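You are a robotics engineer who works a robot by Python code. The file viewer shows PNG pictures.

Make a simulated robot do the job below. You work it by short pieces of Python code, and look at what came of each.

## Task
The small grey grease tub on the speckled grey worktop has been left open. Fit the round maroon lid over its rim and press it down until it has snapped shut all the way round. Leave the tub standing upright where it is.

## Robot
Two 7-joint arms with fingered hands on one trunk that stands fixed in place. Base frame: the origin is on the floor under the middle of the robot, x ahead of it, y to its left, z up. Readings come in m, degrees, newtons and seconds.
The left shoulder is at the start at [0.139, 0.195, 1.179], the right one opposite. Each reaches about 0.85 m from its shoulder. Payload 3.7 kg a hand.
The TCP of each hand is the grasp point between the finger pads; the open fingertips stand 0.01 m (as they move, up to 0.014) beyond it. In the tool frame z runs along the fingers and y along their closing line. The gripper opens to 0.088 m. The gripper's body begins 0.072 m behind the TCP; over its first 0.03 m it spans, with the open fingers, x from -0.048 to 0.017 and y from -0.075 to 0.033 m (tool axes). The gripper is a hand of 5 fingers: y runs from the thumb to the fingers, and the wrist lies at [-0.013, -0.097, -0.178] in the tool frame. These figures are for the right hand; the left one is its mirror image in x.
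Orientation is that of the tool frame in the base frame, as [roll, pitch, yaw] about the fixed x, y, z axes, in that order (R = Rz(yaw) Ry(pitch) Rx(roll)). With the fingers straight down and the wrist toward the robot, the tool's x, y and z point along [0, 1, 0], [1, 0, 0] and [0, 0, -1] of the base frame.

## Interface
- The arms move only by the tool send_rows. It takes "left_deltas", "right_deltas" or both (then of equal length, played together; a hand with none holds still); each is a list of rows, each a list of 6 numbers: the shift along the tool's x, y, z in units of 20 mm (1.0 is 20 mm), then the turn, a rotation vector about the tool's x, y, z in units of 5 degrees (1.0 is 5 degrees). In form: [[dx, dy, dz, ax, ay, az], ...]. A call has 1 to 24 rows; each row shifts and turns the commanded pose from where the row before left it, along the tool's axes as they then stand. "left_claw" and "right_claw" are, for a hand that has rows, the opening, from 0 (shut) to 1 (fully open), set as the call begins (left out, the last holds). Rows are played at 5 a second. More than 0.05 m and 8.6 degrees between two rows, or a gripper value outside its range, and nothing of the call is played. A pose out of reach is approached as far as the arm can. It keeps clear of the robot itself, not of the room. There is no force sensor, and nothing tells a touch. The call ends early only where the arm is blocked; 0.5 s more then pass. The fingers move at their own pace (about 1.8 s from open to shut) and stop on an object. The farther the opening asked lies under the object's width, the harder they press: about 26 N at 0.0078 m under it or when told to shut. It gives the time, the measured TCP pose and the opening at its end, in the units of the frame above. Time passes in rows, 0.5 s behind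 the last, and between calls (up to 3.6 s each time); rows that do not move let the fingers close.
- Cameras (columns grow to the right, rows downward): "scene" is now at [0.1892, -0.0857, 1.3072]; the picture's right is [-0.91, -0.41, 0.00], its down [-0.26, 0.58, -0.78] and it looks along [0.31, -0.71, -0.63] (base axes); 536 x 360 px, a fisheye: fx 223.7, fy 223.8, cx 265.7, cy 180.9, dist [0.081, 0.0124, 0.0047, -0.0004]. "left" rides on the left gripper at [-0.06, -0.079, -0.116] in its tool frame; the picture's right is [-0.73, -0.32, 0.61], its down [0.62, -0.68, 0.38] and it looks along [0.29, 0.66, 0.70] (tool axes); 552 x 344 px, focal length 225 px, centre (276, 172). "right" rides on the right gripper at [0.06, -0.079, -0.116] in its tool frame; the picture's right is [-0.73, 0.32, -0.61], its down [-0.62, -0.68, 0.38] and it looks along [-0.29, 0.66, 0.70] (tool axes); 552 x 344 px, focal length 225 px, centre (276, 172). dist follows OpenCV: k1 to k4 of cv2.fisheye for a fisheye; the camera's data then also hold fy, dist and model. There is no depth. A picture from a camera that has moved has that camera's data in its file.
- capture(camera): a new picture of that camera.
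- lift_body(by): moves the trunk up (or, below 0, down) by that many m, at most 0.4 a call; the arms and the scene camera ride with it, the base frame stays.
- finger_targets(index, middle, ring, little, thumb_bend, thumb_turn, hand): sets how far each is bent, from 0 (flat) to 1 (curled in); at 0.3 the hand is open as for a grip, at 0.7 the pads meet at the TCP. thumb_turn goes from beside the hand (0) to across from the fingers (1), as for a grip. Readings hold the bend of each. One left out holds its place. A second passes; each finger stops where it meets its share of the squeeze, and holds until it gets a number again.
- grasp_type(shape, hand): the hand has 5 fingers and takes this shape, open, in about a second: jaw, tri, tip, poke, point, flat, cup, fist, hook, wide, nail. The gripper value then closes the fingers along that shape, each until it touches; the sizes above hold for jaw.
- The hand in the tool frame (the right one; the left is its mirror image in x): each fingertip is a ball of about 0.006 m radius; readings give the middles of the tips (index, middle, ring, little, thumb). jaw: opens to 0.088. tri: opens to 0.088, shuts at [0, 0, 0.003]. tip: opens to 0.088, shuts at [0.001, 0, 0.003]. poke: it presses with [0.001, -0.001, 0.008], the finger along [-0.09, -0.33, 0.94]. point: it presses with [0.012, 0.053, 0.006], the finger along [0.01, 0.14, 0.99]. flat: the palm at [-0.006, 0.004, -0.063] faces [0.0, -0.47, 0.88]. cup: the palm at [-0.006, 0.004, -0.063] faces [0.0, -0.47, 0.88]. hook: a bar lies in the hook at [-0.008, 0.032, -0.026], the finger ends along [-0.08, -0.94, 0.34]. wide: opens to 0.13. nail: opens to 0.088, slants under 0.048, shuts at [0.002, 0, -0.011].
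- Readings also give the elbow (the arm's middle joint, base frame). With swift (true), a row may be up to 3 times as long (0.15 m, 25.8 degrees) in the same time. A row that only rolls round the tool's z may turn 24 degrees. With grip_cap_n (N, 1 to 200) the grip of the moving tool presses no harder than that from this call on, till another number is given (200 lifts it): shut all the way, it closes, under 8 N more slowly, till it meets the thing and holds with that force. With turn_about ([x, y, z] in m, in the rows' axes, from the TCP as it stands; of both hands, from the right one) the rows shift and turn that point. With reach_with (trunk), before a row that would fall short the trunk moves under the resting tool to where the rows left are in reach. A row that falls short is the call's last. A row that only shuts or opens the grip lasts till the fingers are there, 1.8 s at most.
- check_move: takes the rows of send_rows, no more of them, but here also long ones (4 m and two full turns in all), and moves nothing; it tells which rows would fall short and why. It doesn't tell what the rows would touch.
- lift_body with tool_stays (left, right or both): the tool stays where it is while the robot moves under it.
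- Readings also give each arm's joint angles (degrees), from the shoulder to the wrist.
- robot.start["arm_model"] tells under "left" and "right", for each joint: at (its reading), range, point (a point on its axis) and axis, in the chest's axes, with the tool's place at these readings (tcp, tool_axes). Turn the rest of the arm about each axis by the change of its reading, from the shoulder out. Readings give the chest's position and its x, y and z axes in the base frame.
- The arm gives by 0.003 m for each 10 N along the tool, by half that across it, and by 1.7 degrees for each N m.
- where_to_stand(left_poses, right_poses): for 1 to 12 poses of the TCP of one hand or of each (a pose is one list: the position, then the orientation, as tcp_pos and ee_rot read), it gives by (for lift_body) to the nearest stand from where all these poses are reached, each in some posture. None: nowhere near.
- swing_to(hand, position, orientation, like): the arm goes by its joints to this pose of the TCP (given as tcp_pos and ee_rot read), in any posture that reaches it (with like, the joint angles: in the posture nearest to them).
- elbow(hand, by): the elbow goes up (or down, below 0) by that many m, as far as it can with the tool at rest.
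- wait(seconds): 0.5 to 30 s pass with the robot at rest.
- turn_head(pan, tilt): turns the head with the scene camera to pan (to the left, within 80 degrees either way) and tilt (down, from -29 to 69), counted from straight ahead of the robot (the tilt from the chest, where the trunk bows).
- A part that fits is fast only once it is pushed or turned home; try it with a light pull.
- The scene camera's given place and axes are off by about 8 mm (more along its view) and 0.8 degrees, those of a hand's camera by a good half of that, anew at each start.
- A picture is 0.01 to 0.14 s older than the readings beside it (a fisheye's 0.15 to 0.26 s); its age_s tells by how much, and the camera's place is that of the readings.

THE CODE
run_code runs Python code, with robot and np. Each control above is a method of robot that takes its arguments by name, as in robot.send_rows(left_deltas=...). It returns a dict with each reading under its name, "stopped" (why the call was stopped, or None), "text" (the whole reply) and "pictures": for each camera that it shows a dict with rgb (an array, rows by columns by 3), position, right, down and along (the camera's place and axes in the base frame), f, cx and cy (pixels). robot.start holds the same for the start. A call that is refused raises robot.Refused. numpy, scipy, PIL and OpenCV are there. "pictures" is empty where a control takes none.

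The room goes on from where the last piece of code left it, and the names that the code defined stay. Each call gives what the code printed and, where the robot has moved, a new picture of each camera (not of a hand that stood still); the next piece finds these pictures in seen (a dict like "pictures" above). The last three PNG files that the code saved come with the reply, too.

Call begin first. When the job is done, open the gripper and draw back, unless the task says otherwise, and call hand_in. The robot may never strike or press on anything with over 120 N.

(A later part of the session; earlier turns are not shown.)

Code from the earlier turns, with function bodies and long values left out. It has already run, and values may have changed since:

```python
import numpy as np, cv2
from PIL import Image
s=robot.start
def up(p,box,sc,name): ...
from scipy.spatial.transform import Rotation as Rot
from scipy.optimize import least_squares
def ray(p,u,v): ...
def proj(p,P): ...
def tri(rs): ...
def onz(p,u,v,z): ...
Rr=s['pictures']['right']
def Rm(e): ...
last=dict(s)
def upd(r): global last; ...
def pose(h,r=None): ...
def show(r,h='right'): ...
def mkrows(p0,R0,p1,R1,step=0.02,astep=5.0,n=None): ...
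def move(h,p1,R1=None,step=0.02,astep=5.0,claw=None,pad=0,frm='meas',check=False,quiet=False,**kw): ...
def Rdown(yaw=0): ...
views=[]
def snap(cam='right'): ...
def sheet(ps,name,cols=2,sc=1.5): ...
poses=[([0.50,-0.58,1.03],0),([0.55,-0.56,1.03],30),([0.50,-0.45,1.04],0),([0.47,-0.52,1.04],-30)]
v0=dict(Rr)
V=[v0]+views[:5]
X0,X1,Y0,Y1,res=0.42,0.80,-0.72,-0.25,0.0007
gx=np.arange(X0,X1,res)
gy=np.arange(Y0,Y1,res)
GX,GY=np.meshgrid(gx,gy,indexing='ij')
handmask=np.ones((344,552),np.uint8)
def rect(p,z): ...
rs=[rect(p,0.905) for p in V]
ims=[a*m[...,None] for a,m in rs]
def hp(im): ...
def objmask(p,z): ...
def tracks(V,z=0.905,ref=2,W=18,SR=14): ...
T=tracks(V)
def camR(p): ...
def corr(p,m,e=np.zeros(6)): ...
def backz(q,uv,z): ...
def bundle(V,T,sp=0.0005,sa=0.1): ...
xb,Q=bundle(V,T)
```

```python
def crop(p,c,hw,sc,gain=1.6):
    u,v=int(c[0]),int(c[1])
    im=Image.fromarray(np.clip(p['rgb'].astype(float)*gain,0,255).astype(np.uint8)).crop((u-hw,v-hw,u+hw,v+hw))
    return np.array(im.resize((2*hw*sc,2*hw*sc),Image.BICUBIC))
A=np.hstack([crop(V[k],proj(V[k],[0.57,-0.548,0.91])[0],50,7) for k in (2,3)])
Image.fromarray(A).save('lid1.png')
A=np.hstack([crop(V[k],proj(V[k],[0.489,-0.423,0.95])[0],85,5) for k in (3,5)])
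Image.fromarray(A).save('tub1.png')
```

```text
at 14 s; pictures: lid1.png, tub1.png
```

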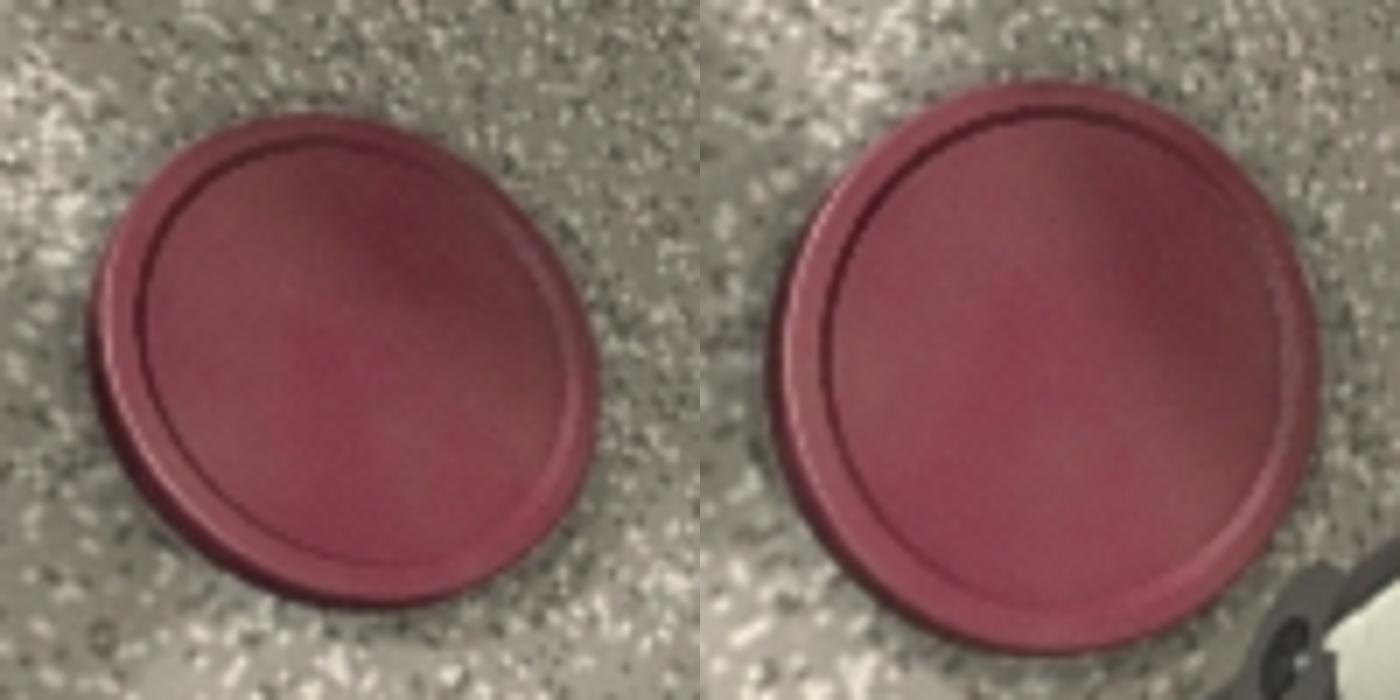

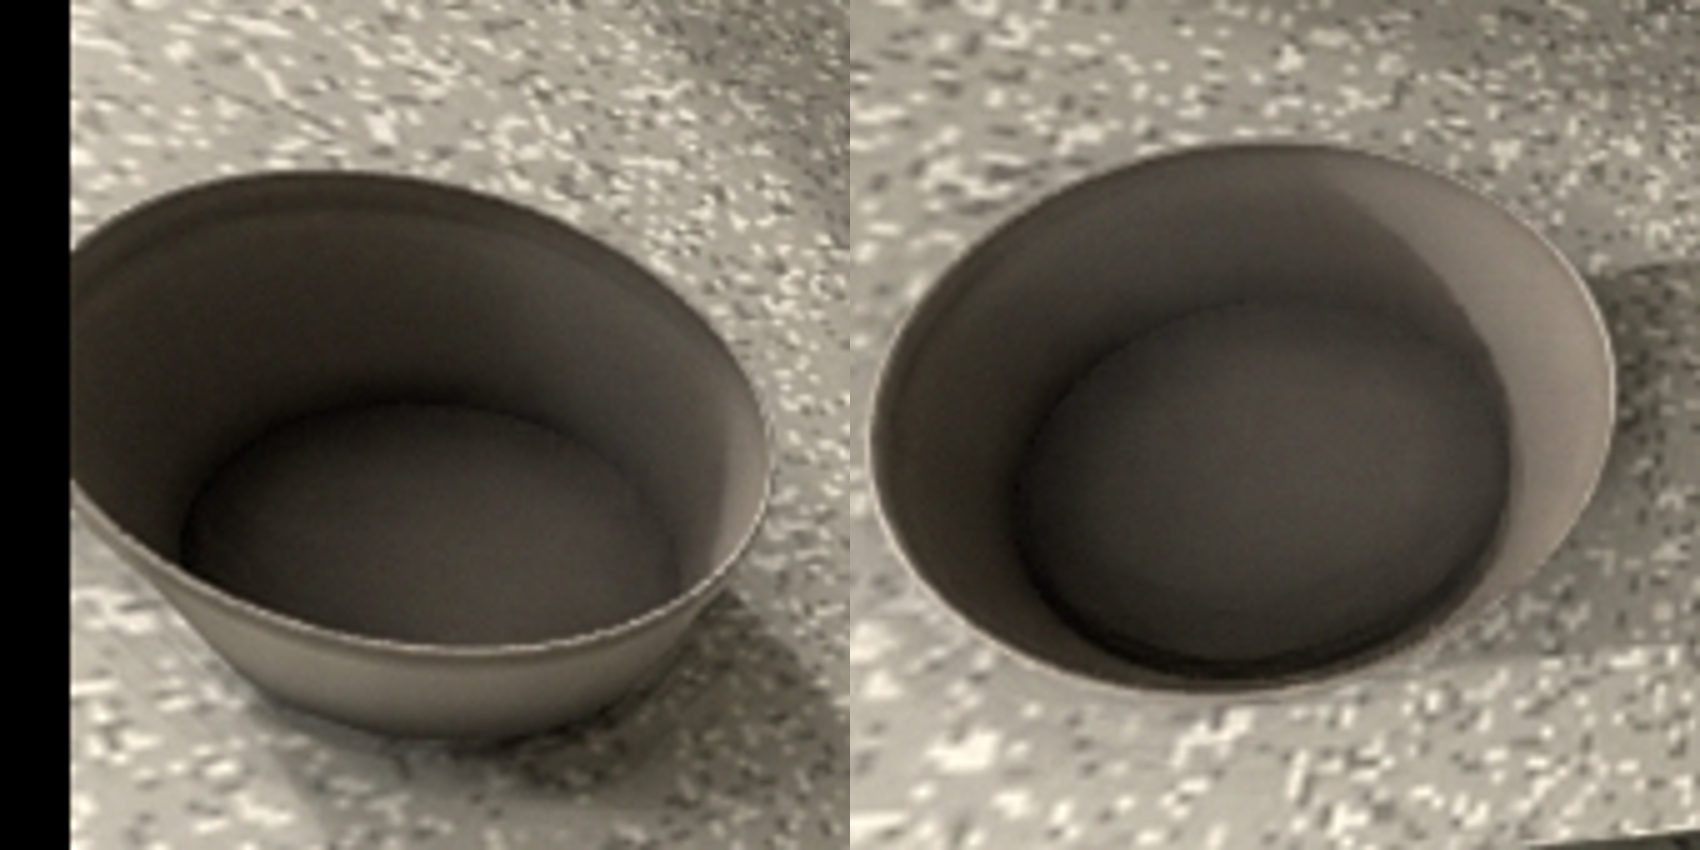

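```python
from scipy.ndimage import map_coordinates, gaussian_filter1d
def circ(c,r,n=120,R=np.eye(3)):
    a=np.linspace(0,2*np.pi,n,endpoint=False)
    return np.array(c)+r*np.stack([np.cos(a),np.sin(a),0*a],1)@R.T
def redness(p):
    im=p['rgb'].astype(float); return (im[...,0]-im[...,1])
def lid_edge(p,c,mask=handmask,n=120,rmax=90):
    red=redness(p); im=p['rgb'].astype(float); c0=proj(p,c)[0]; out=[]
    rn=red/(im[...,0]+10)
    for a in np.linspace(0,2*np.pi,n,endpoint=False):
        t=np.arange(0,rmax,0.1); u=c0[0]+t*np.cos(a); v=c0[1]+t*np.sin(a)
        pr=map_coordinates(rn,[v,u],order=1)
        idx=np.where(pr<0.12)[0]
        if len(idx)==0 or idx[0]<40: continue
        i=idx[0]
        g=map_coordinates(red,[v,u],order=1)
        hi=g[i-28:i-15].mean(); lo=g[i+10:i+25].mean() if i+25<len(t) else 0
        j=i+10
        while j>i-30 and g[j]<(hi+lo)/2: j-=1
        uu,vv=u[j],v[j]
        if not(2<uu<549 and 2<vv<341): continue
        if mask is not None and not mask[int(vv),int(uu)]: continue
        out.append((uu,vv))
    return np.array(out)
zt=xb[6]
LE=[lid_edge(q,[0.57,-0.548,0.912]) if k!=4 else np.zeros((0,2)) for k,q in enumerate(Q)]
def fl(x):
    r=[]
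    for q,e in zip(Q,LE):
        if len(e)==0: continue
        d=[np.linalg.norm(backz(q,e,z)[:,:2]-x[:2],axis=1) for z in np.linspace(zt,x[3],6)]
        r.append(np.min(d,0)-x[2])
    return np.concatenate(r)*1000
o=least_squares(fl,[0.57,-0.548,0.042,0.915],loss='soft_l1',f_scale=0.3,x_scale=0.001); lidfit=o.x
print('lid',o.x,np.median(abs(o.fun)))
# tub rim: strongest radial step near the model
def rim_edge(q,c,r,w=3.0,n=120):
    g=cv2.cvtColor(q['rgb'],cv2.COLOR_RGB2GRAY).astype(float)
    a=proj(q,circ(c,r,n)); b=proj(q,circ(c,r+0.001,n)); out=[]
    tn=np.roll(a,-1,0)-np.roll(a,1,0); nr=np.stack([tn[:,1],-tn[:,0]],1); nr/=np.linalg.norm(nr,axis=1)[:,None]
    nr*=np.sign(((b-a)*nr).sum(1))[:,None]
    t=np.arange(-w,w+.01,0.1); prof=[]
    for p0,n0 in zip(a,nr):
        prof.append(map_coordinates(g,[p0[1]+t*n0[1],p0[0]+t*n0[0]],order=3,mode='nearest'))
    prof=gaussian_filter1d(np.array(prof),1.5,axis=0,mode='wrap')
    for p0,n0,pr in zip(a,nr,prof):
        d=np.gradient(pr); i=d.argmax()
        if d[i]<0.9 or i<3 or i>len(t)-4 or not(4<p0[0]<548 and 4<p0[1]<340): continue
        out.append(p0+t[i]*n0)
    return np.array(out)
x=np.array([0.489,-0.423,0.040,0.962])
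for w in (8,4,2.5):
    TE=[rim_edge(q,[x[0],x[1],x[3]],x[2],w) for q in Q]
    ft=lambda x:np.concatenate([np.linalg.norm(backz(q,e,x[3])[:,:2]-x[:2],axis=1)-x[2] for q,e in zip(Q,TE) if len(e)])*1000
    o=least_squares(ft,x,loss='cauchy',f_scale=0.3,x_scale=0.001); x=o.x; print('tub',x,np.median(abs(o.fun)),len(o.fun))
tubfit=x
def overlay(p,curves,c,hw,sc,gain=1.6,pts=None):
    A=crop(p,c,hw,sc,gain).copy(); o=np.array([int(c[0])-hw,int(c[1])-hw])
    for cv_,col in curves:
        for u in (proj(p,cv_)-o+0.5)*sc-0.5: cv2.circle(A,(int(round(u[0])),int(round(u[1]))),1,col,-1)
    if pts is not None:
        for u in (pts-o+0.5)*sc-0.5: cv2.circle(A,(int(round(u[0])),int(round(u[1]))),2,(255,255,0),-1)
    return A
tc=[x[0],x[1],x[3]]
Image.fromarray(np.hstack([overlay(Q[k],[(circ(tc,x[2],60),(0,255,0)),(circ([x[0],x[1],zt],0.034,60),(0,255,255))],proj(Q[k],tc)[0],hw,sc) for k,hw,sc in ((1,45,9),(3,81,5))])).save('tub2.png')
lc=[lidfit[0],lidfit[1],lidfit[3]]
Image.fromarray(np.hstack([overlay(Q[k],[(circ(lc,lidfit[2],60),(0,255,0)),(circ([lc[0],lc[1],zt],lidfit[2],60),(0,255,255))],proj(Q[k],lc)[0],50,7) for k in (2,3)])).save('lid2.png')
```

```text
lid [ 0.57212005 -0.54884292  0.04381759  0.91249447] 0.25268378011635007
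tub [ 0.49130736 -0.42400192  0.03977724  0.95724091] 0.13123940499542783 592
tub [ 0.49128485 -0.42400123  0.03979302  0.957253  ] 0.13190947326151975 597
tub [ 0.49128549 -0.42400276  0.03979611  0.9572495 ] 0.1279077401955958 594
at 14 s; pictures: tub2.png, lid2.png
```

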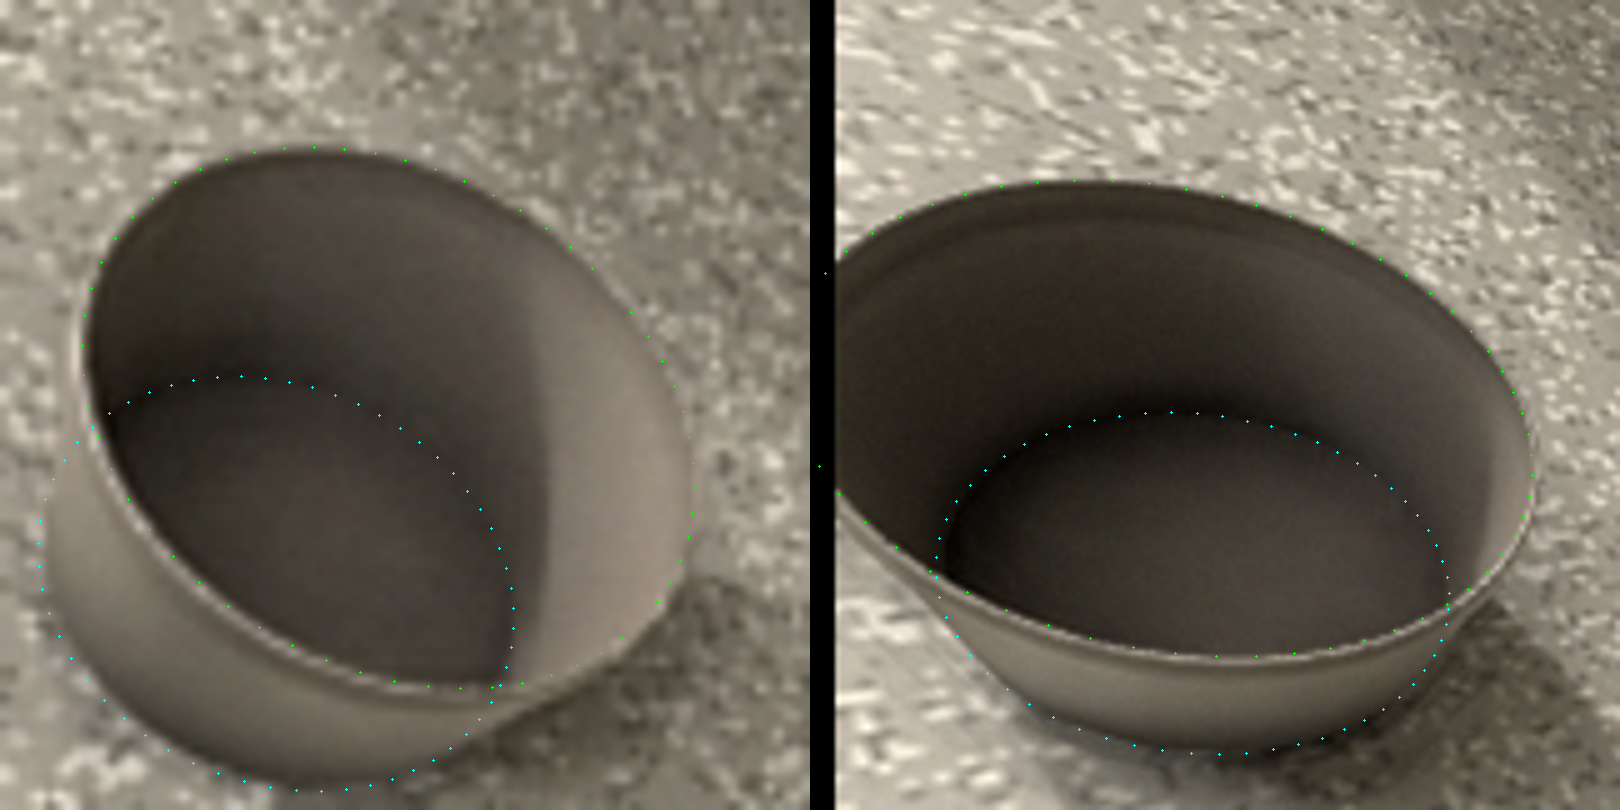

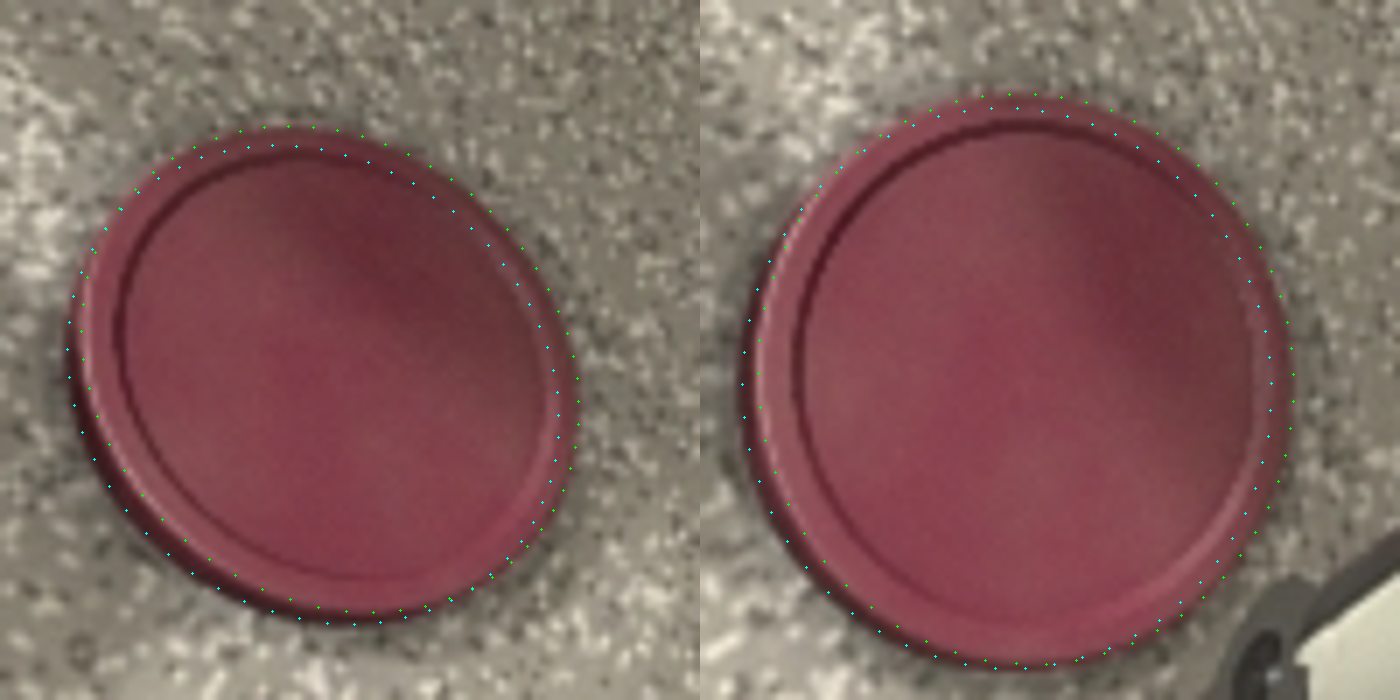

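```python
def Rw(ax,deg): return Rot.from_euler(ax,deg,degrees=True).as_matrix()
poses=[([0.52,-0.55,1.05],Rw('y',-25)@Rdown(0)),([0.50,-0.55,1.05],Rw('x',25)@Rdown(0)),([0.50,-0.55,1.05],Rw('x',-20)@Rdown(0)),([0.52,-0.53,1.05],Rw('y',20)@Rdown(0)),([0.57,-0.53,1.04],Rdown(60)),([0.52,-0.56,1.03],Rdown(0))]
n0=len(views)
for P,R in poses:
    t=move('right',P,R,check=True); print(t.split('\n')[0])
    if not t.startswith('every'): continue
    move('right',P,R,pad=2); snap()
V=V+views[n0:]
T=tracks(V); print(len(T),[sum(k in t for _,t in T) for k in range(len(V))])
xb,Q=bundle(V,T)
r=upd(robot.grasp_type(shape='wide',hand='right')); print(r['right_grip_width'],r['right_bend'],r['right_fingertips'])
```

```text
every row is in reach
t 15.8 stopped None pos [0.522, -0.5493, 1.0512] rot [154.7, 0.1, 90.0] w 0.0878 elbow [0.0742, -0.5023, 1.0648] j [-19.5, 62.8, 57.3, 107.5, 80.4, -49.8, -7.5]
every row is in reach
t 18.4 stopped None pos [0.4987, -0.5497, 1.0508] rot [-180.0, -25.0, 90.4] w 0.0878 elbow [0.1268, -0.5241, 1.1263] j [-17.9, 77.5, 53.4, 84.2, 108.7, -74.7, -8.1]
every row is in reach
t 21.2 stopped None pos [0.5009, -0.5507, 1.0489] rot [-179.4, 19.8, 89.9] w 0.0878 elbow [0.1098, -0.5227, 1.1287] j [-26.6, 75.8, 60.8, 112.2, 63.3, -74.1, 3.3]
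every row is in reach
t 23.4 stopped None pos [0.5193, -0.5302, 1.0486] rot [-160.2, 0.0, 90.1] w 0.0878 elbow [0.182, -0.5269, 1.1985] j [-27.8, 93.5, 55.3, 89.5, 91.8, -82.5, 2.2]
every row is in reach
t 27.1 stopped None pos [0.571, -0.5299, 1.0423] rot [-179.8, 0.0, 149.8] w 0.0878 elbow [0.2435, -0.5091, 1.2202] j [-40.8, 105.1, 54.3, 62.3, 135.3, -80.3, -78.4]
every row is in reach
t 30.5 stopped None pos [0.5182, -0.5596, 1.0288] rot [-180.0, -0.2, 90.0] w 0.0878 elbow [0.1231, -0.5251, 1.1482] j [-32.9, 79.8, 61.9, 95.7, 87.0, -64.8, -3.5]
211 [167, 138, 114, 128, 117, 119, 123, 124, 112, 106, 99, 117]
rms 0.05157810419097523 med 0.027043657802224175
mount [ 2.78 -2.   -4.19] [-0.4   0.08 -0.02] z 0.9104330881578605 sd [0.52 0.46 0.62] [0.06 0.05 0.07] 0.000720340874890328
[[ 0.01  0.27  0.46  0.01 -0.06  0.1 ]
 [ 0.42 -0.22 -1.03  0.02 -0.07 -0.06]
 [ 0.34  0.53  0.86  0.04 -0.02 -0.06]
 [-0.15 -0.21  0.56 -0.02  0.01 -0.02]
 [-0.3   0.18 -0.79  0.02  0.04  0.05]
 [ 0.03 -0.38  0.17 -0.01 -0.03  0.01]
 [-0.22  0.18  0.31  0.    0.09  0.03]
 [-0.47 -0.41 -0.42 -0.05  0.08 -0.02]
 [ 0.43 -0.21  0.2  -0.04 -0.05  0.04]
 [-0.08  0.34  0.42  0.   -0.06 -0.01]
 [ 0.03 -0.13 -0.02 -0.1   0.03 -0.06]
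 [-0.05  0.06 -0.73 -0.02  0.    0.03]]
0.1283 [0.13, 0.17, 0.14, 0.05, 0.0, 1.0] [[0.0055, 0.0697, -0.0119], [-0.0089, 0.0687, -0.0096], [-0.0237, 0.0691, -0.0114], [-0.038, 0.0623, -0.0276], [-0.0013, -0.0697, -0.012]]
at 32 s; pictures: scene, right
```

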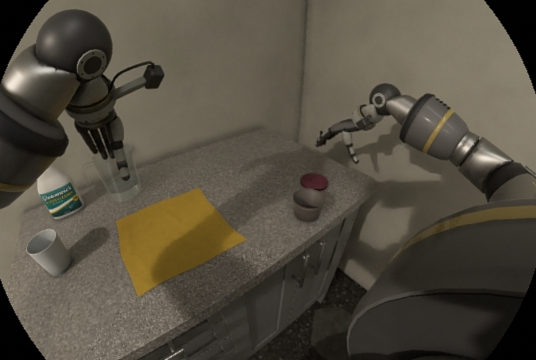

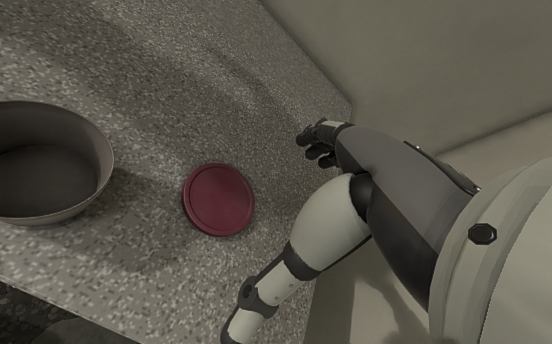

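```python
zt=xb[6]; mount=xb[:6].copy()
x=np.array([0.4913,-0.424,0.0398,zt+0.052])
for w in (6,3,2.5):
    TE=[rim_edge(q,[x[0],x[1],x[3]],x[2],w) for q in Q]
    ft=lambda x:np.concatenate([np.linalg.norm(backz(q,e,x[3])[:,:2]-x[:2],axis=1)-x[2] for q,e in zip(Q,TE) if len(e)])*1000
    o=least_squares(ft,x,loss='cauchy',f_scale=0.3,x_scale=0.001); x=o.x
print('tub',x,np.median(abs(o.fun)),len(o.fun)); tubfit=x
def vis(q,c):
    u=proj(q,c)[0]; return 0<u[0]<551 and 0<u[1]<343 and handmask[int(u[1]),int(u[0])]
LE=[lid_edge(q,[0.572,-0.549,0.917]) if vis(q,[0.572,-0.549,0.917]) else np.zeros((0,2)) for k,q in enumerate(Q)]
o=least_squares(fl,[0.57,-0.548,0.042,0.919],loss='cauchy',f_scale=0.3,x_scale=0.001); lidfit=o.x
print('lid',o.x,np.median(abs(o.fun)),len(o.fun))
# TCP-relative camera mount, averaged
ms=np.array([p['tcp'][1].T@(q['position']-p['tcp'][0]) for p,q in zip(V,Q)]); print(ms.round(4)); cam_t=ms.mean(0)
cam_R=Rot.from_matrix([p['tcp'][1].T@camR(q) for p,q in zip(V,Q)]).mean().as_matrix(); print(cam_t,ms.std(0))
for c in (0.85,0.78,0.72,0.67,0.6,0.5):
    r=upd(robot.send_rows(right_deltas=[[0]*6]*2,right_claw=c)); print(c,r['right_grip_width'],r['right_bend'],r['right_fingertips'],r['right_tcp_pos'])
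r=upd(robot.send_rows(right_deltas=[[0]*6]*2,right_claw=0.8))
```

```text
tub [ 0.49102951 -0.42461386  0.03981426  0.96262015] 0.09850754231613412 1147
lid [ 0.57169462 -0.54960638  0.04389298  0.91823453] 0.20578820806422746 1200
[[ 0.0591 -0.0779 -0.1203]
 [ 0.0595 -0.0778 -0.1197]
 [ 0.06   -0.078  -0.1204]
 [ 0.06   -0.0784 -0.1212]
 [ 0.0596 -0.0785 -0.1201]
 [ 0.0613 -0.0791 -0.1202]
 [ 0.0602 -0.0783 -0.1203]
 [ 0.0599 -0.0774 -0.1202]
 [ 0.0609 -0.0792 -0.1202]
 [ 0.0605 -0.0792 -0.1215]
 [ 0.0601 -0.0787 -0.1198]
 [ 0.0588 -0.0779 -0.1211]]
[ 0.05999137 -0.07835508 -0.1204083 ] [0.0006589  0.00056034 0.00053355]
0.85 0.1091 [0.22, 0.22, 0.2, 0.15, 0.0, 1.0] [[0.0047, 0.0617, -0.0047], [-0.0085, 0.0624, -0.0031], [-0.0236, 0.0622, -0.0066], [-0.0362, 0.0568, -0.0233], [-0.0005, -0.0609, -0.0046]] [0.5183, -0.5595, 1.0289]
0.78 0.1003 [0.26, 0.25, 0.25, 0.21, 0.03, 0.97] [[0.0052, 0.0555, -0.0005], [-0.009, 0.0581, 0.0005], [-0.0226, 0.0572, -0.0036], [-0.0362, 0.0543, -0.02], [-0.0003, -0.0562, -0.0022]] [0.5183, -0.5595, 1.029]
0.72 0.0946 [0.29, 0.28, 0.28, 0.26, 0.38, 0.97] [[0.0049, 0.0527, 0.0013], [-0.0095, 0.053, 0.0019], [-0.0238, 0.053, -0.0019], [-0.0364, 0.0511, -0.0182], [0.0003, -0.0529, 0.0002]] [0.5183, -0.5595, 1.029]
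0.67 0.0881 [0.3, 0.3, 0.31, 0.31, 0.33, 0.97] [[0.0048, 0.0488, 0.0015], [-0.0084, 0.0499, 0.0039], [-0.0234, 0.0502, 0.0001], [-0.0358, 0.0474, -0.0164], [0.0004, -0.0505, 0.0012]] [0.5183, -0.5595, 1.0289]
0.6 0.0785 [0.34, 0.34, 0.34, 0.36, 0.33, 0.97] [[0.0056, 0.0451, 0.0032], [-0.0091, 0.0458, 0.003], [-0.0225, 0.0463, 0.0], [-0.036, 0.0432, -0.0137], [-0.0003, -0.045, 0.0029]] [0.5183, -0.5595, 1.029]
0.5 0.0641 [0.41, 0.41, 0.4, 0.43, 0.41, 0.99] [[0.0049, 0.0385, 0.003], [-0.0089, 0.0371, 0.0037], [-0.0231, 0.0388, 0.0002], [-0.0345, 0.0377, -0.0111], [0.0001, -0.0385, 0.0033]] [0.5183, -0.5595, 1.029]
at 41 s; pictures: scene, right
```

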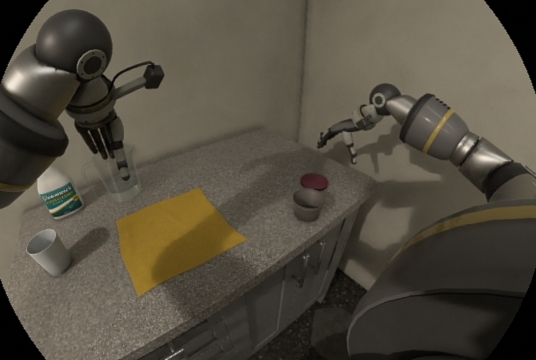

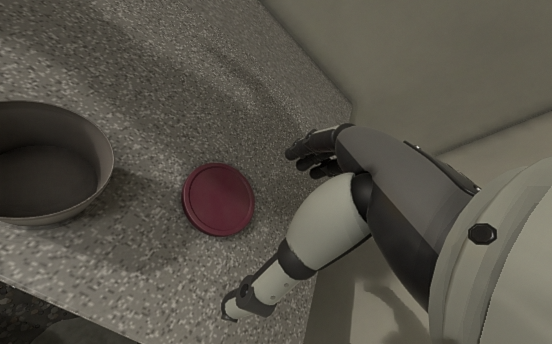

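```python
# reference mosaic of the worktop
acc=np.zeros(GX.shape);wt=np.zeros(GX.shape)
for q in Q:
    im,m=rect(q,zt); m=m*objmask(q,zt); m=cv2.erode(m,np.ones((13,13),np.uint8))
    d=np.sqrt((GX-q['position'][0])**2+(GY-q['position'][1])**2+(zt-q['position'][2])**2)
    w=m/d**6; acc+=w*hp(im); wt+=w
MOS=(acc/np.maximum(wt,1e-9)).astype(np.float32); MM=(wt>0).astype(np.uint8)
def localize(p,W=18,SR=10,verbose=True,cm=None):
    q=corr(p,mount) if cm is None else cm
    for it in range(2):
        im,m=rect(q,zt); H=hp(im); m=m*MM*objmask(q,zt); Ps=[];U=[]
        for i in range(W+SR,GX.shape[0]-W-SR,20):
            for j in range(W+SR,GX.shape[1]-W-SR,20):
                if not m[i-W-3:i+W+4,j-W-3:j+W+4].all(): continue
                c=cv2.matchTemplate(H[i-W-SR:i+W+SR+1,j-W-SR:j+W+SR+1],MOS[i-W:i+W+1,j-W:j+W+1],cv2.TM_CCOEFF_NORMED)
                a,b=np.unravel_index(c.argmax(),c.shape)
                if c[a,b]<0.6 or a in(0,2*SR) or b in(0,2*SR): continue
                da=0.5*(c[a-1,b]-c[a+1,b])/(c[a-1,b]-2*c[a,b]+c[a+1,b]); db=0.5*(c[a,b-1]-c[a,b+1])/(c[a,b-1]-2*c[a,b]+c[a,b+1])
                P=np.array([gx[i],gy[j],zt]); Ps.append(P); U.append(proj(q,P+np.array([(a+da-SR)*res,(b+db-SR)*res,0]))[0])
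        Ps=np.array(Ps);U=np.array(U)
        if len(Ps)<6: print('few matches',len(Ps)); break
        o=least_squares(lambda e:np.concatenate([(proj(corr(q,np.zeros(6),e),Ps)-U).ravel(),e[:3]*30,e[3:]*10]),np.zeros(6),loss='soft_l1',f_scale=0.2,x_scale=0.001)
        q=corr(q,np.zeros(6),o.x)
    R=camR(q)@cam_R.T; P=q['position']-R@cam_t; q['T']=(P,R)
    if verbose: print('vis tcp',P.round(4),Rot.from_matrix(R).as_euler('xyz',degrees=True).round(2),'n',len(Ps),'med',np.median(abs(o.fun)).round(3),'| read',p['tcp'][0])
    return q
def rel(h,d,dR=None,n=None,pad=2,step=0.01,**kw):
    p0,R0=pose(h); R1=R0 if dR is None else dR@R0
    rows=mkrows(p0,R0,p0+np.array(d,float),R1,step=step,n=n)+[[0.]*6]*pad
    r=upd(robot.send_rows(**{h+'_deltas':rows},**kw)); show(r,h); return r
Rg=Rw('y',-0.9)@Rw('x',2)@Rdown(0)
lidc=np.array([lidfit[0],lidfit[1],zt+0.006])
Pg=lidc-Rg@np.array([-0.003,0,0.0015]); print(Pg)
move('right',Pg+[0,0,0.06],Rg,pad=1)
move('right',Pg+[0,0,0.02],Rg,step=0.01,pad=2)
q=localize(snap()); print(last['right_grip_width'],last['right_fingertips'])
up(q,(100,60,400,344),4,'g1.png')
```

```text
[ 0.57166943 -0.54666055  0.91803668]
t 42.2 stopped None pos [0.5721, -0.5483, 0.9784] rot [178.8, -1.9, 89.8] w 0.1026 elbow [0.1695, -0.531, 1.1769] j [-37.1, 89.5, 50.4, 88.9, 92.9, -47.8, -1.9]
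t 43.6 stopped None pos [0.5714, -0.5453, 0.938] rot [178.9, -1.9, 90.2] w 0.1029 elbow [0.1726, -0.5283, 1.1783] j [-40.3, 90.8, 45.7, 88.0, 94.8, -40.1, -3.2]
vis tcp [ 0.5721 -0.5455  0.9378] [179.05  -2.07  90.29] n 174 med 0.017 | read [ 0.5716 -0.5453  0.9385]
0.1029 [[0.0051, 0.0582, -0.0017], [-0.0095, 0.0584, -0.001], [-0.0226, 0.0579, -0.0041], [-0.0366, 0.0546, -0.0207], [-0.0002, -0.0589, -0.0026]]
at 44 s; pictures: scene, right, g1.png
```

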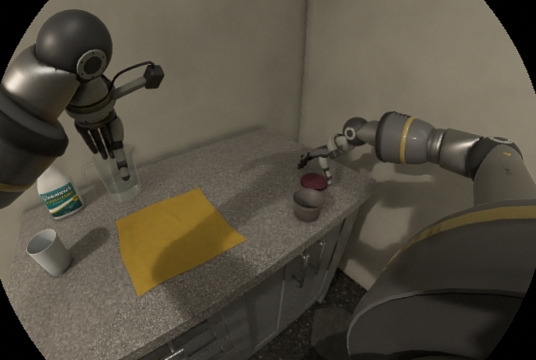

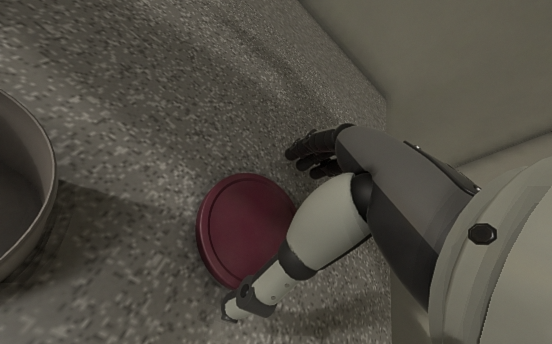

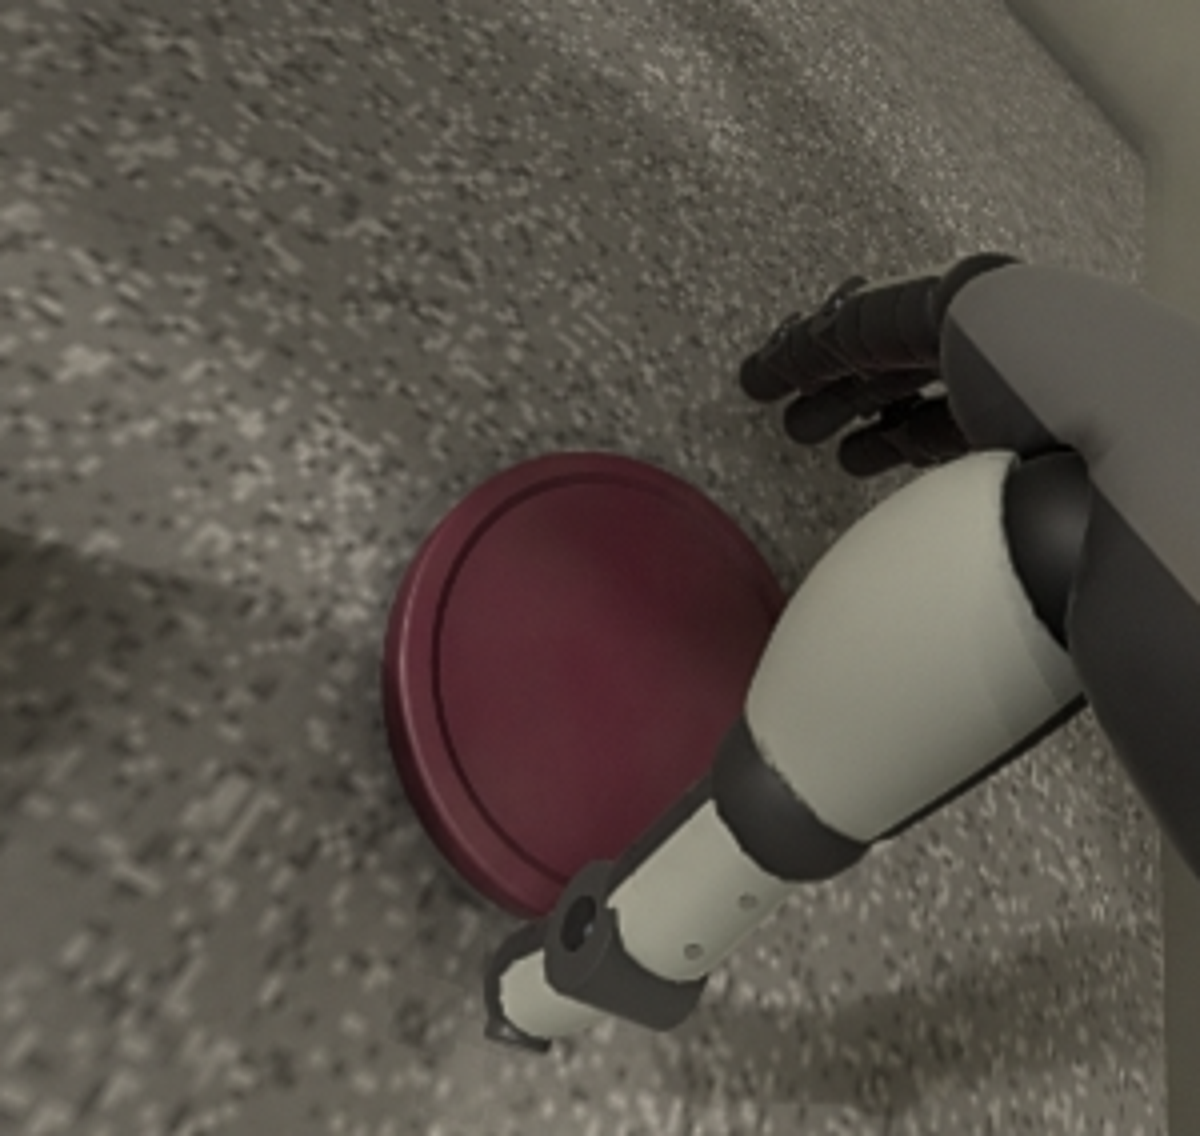

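```python
rel('right',Pg+[0,0,-0.0005]-q['T'][0],step=0.005)
q=localize(snap()); print(last['right_grip_width'],last['right_fingertips'])
P,R=q['T']; tips=P+q['tips']@R.T; print(tips.round(4),(tips[:,2]-0.006-zt).round(4))
lc=[lidfit[0],lidfit[1],lidfit[3]]
Image.fromarray(overlay(q,[(circ(lc,lidfit[2],90),(0,255,0)),(circ([lc[0],lc[1],zt],lidfit[2],90),(0,255,255)),(tips,(255,255,0))],(262,225),115,5)).save('g2.png')
```

```text
t 45.6 stopped None pos [0.5716, -0.5468, 0.9169] rot [179.3, -2.1, 90.2] w 0.1029 elbow [0.1796, -0.5277, 1.1769] j [-42.2, 92.2, 43.4, 86.6, 97.4, -36.3, -4.6]
vis tcp [ 0.5716 -0.5463  0.9174] [179.29  -2.26  90.28] n 150 med 0.018 | read [ 0.5718 -0.5467  0.9171]
0.1029 [[0.0051, 0.0582, -0.0017], [-0.0095, 0.0584, -0.001], [-0.0226, 0.0579, -0.0041], [-0.0366, 0.0546, -0.0207], [-0.0002, -0.0589, -0.0026]]
[[ 0.6298 -0.5411  0.92  ]
 [ 0.6301 -0.5556  0.9188]
 [ 0.6296 -0.5688  0.9213]
 [ 0.6262 -0.5835  0.9373]
 [ 0.5127 -0.5469  0.9193]] [0.0036 0.0023 0.0049 0.0209 0.0028]
at 46 s; pictures: scene, right, g2.png
```

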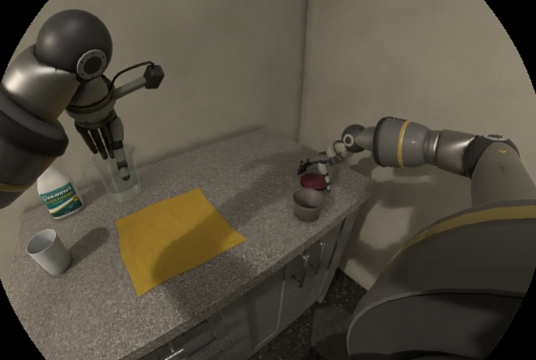

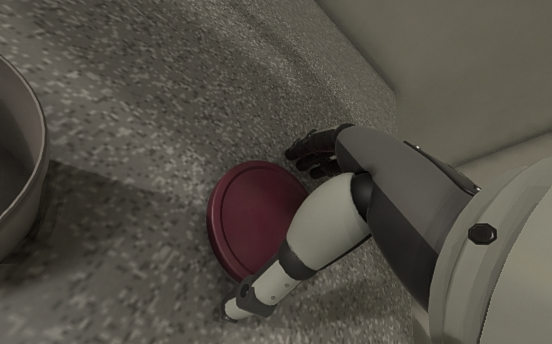

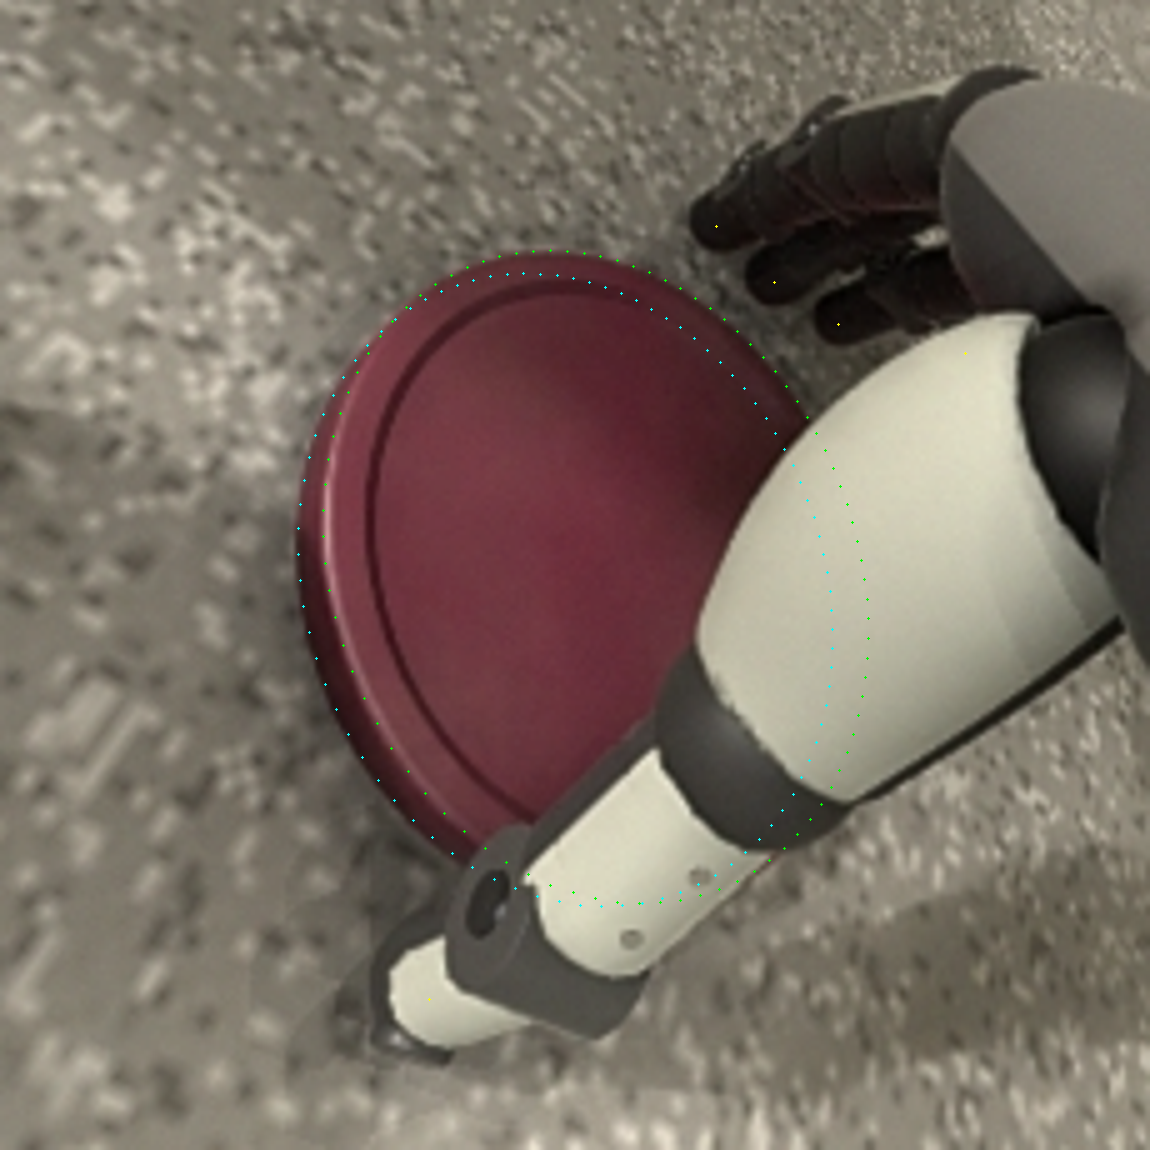

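```python
rel('right',[0,0,-0.0005],right_claw=0.72,pad=3)
q=localize(snap()); P,R=q['T']; tips=P+q['tips']@R.T; print(last['right_grip_width'],(tips[:,2]-0.006-zt).round(4))
r=upd(robot.send_rows(right_deltas=[[0]*6]*8,right_claw=0.4,grip_cap_n=10)); show(r); print(r['right_bend'],r['right_fingertips'])
q=localize(snap()); P,R=q['T']; tips=P+q['tips']@R.T; print(last['right_grip_width'],tips.round(4),(tips[:,2]-0.006-zt).round(4))
Image.fromarray(overlay(q,[(circ(lc,lidfit[2],90),(0,255,0)),(circ([lc[0],lc[1],zt],lidfit[2],90),(0,255,255)),(tips,(255,255,0))],(262,225),115,5)).save('g3.png')
```

```text
t 48.2 stopped None pos [0.5722, -0.5464, 0.919] rot [179.2, -2.1, 90.4] w 0.0921 elbow [0.1784, -0.5259, 1.1792] j [-42.2, 92.1, 43.4, 86.7, 97.3, -36.2, -4.6]
vis tcp [ 0.5716 -0.5459  0.9179] [179.09  -2.24  90.33] n 150 med 0.018 | read [ 0.5722 -0.5463  0.9191]
0.0901 [-0.0009 -0.0002  0.0009  0.0155  0.0009]
t 50.7 stopped None pos [0.5722, -0.5465, 0.9192] rot [179.3, -2.3, 90.3] w 0.0828 elbow [0.1778, -0.5284, 1.1778] j [-42.1, 92.2, 43.5, 86.7, 97.3, -36.6, -4.5]
[0.33, 0.31, 0.34, 0.42, 0.21, 0.98] [[0.0049, 0.047, 0.0026], [-0.0092, 0.0483, 0.0024], [-0.0232, 0.0459, 0.0004], [-0.0349, 0.0382, -0.0109], [0.0005, -0.0493, 0.0021]]
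vis tcp [ 0.5716 -0.5461  0.9192] [179.31  -2.2   90.29] n 149 med 0.015 | read [ 0.572  -0.5466  0.9192]
0.0832 [[ 0.62   -0.5416  0.9168]
 [ 0.6207 -0.5541  0.917 ]
 [ 0.6177 -0.569   0.9185]
 [ 0.6104 -0.5826  0.9305]
 [ 0.5224 -0.5457  0.9165]] [0.0004 0.0005 0.002  0.014  0.0001]
at 51 s; pictures: scene, right, g3.png
```

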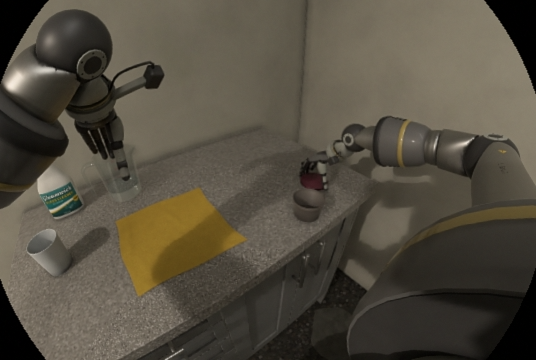

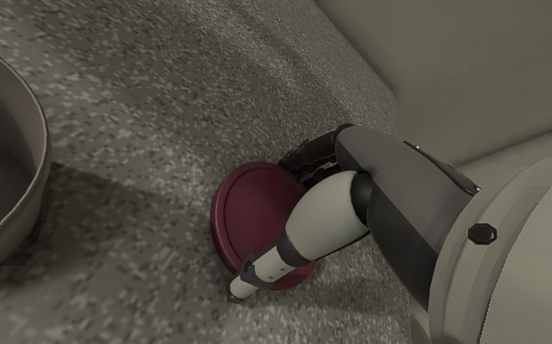

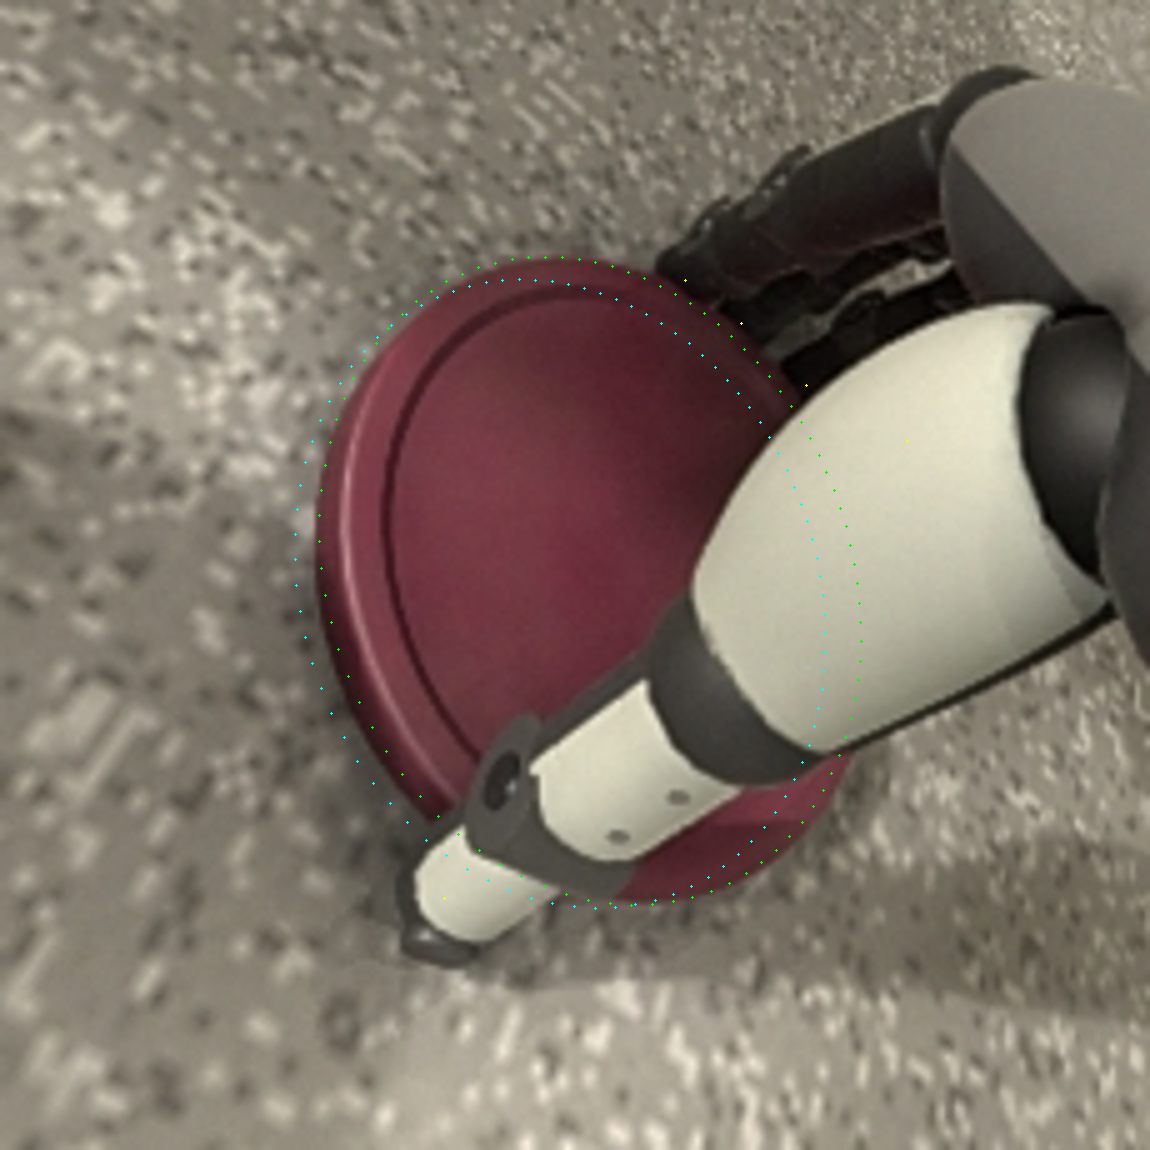

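```python
qg=q
rel('right',[0,0,0.017],step=0.004)
q=localize(snap()); print(last['right_grip_width'],last['right_fingertips'])
Image.fromarray(crop(q,(262,225),115,5)).save('g4.png')
sc_=robot.capture(camera='scene')['pictures']['scene']
Image.fromarray(crop(sc_,(315,185),45,10)).save('g5.png')
```

```text
t 52.7 stopped None pos [0.5702, -0.5462, 0.9346] rot [179.3, -2.3, 90.2] w 0.0806 elbow [0.1761, -0.5257, 1.1774] j [-39.8, 91.0, 44.8, 87.6, 95.7, -39.9, -3.8]
vis tcp [ 0.5711 -0.546   0.9345] [179.29  -2.26  90.28] n 171 med 0.018 | read [ 0.5702 -0.5462  0.9345]
0.0806 [[0.0043, 0.0465, 0.0031], [-0.0084, 0.049, 0.0025], [-0.0228, 0.0457, 0.0013], [-0.0357, 0.0395, -0.0122], [0.0003, -0.0481, 0.0023]]
at 53 s; pictures: scene, right, g4.png, g5.png
```

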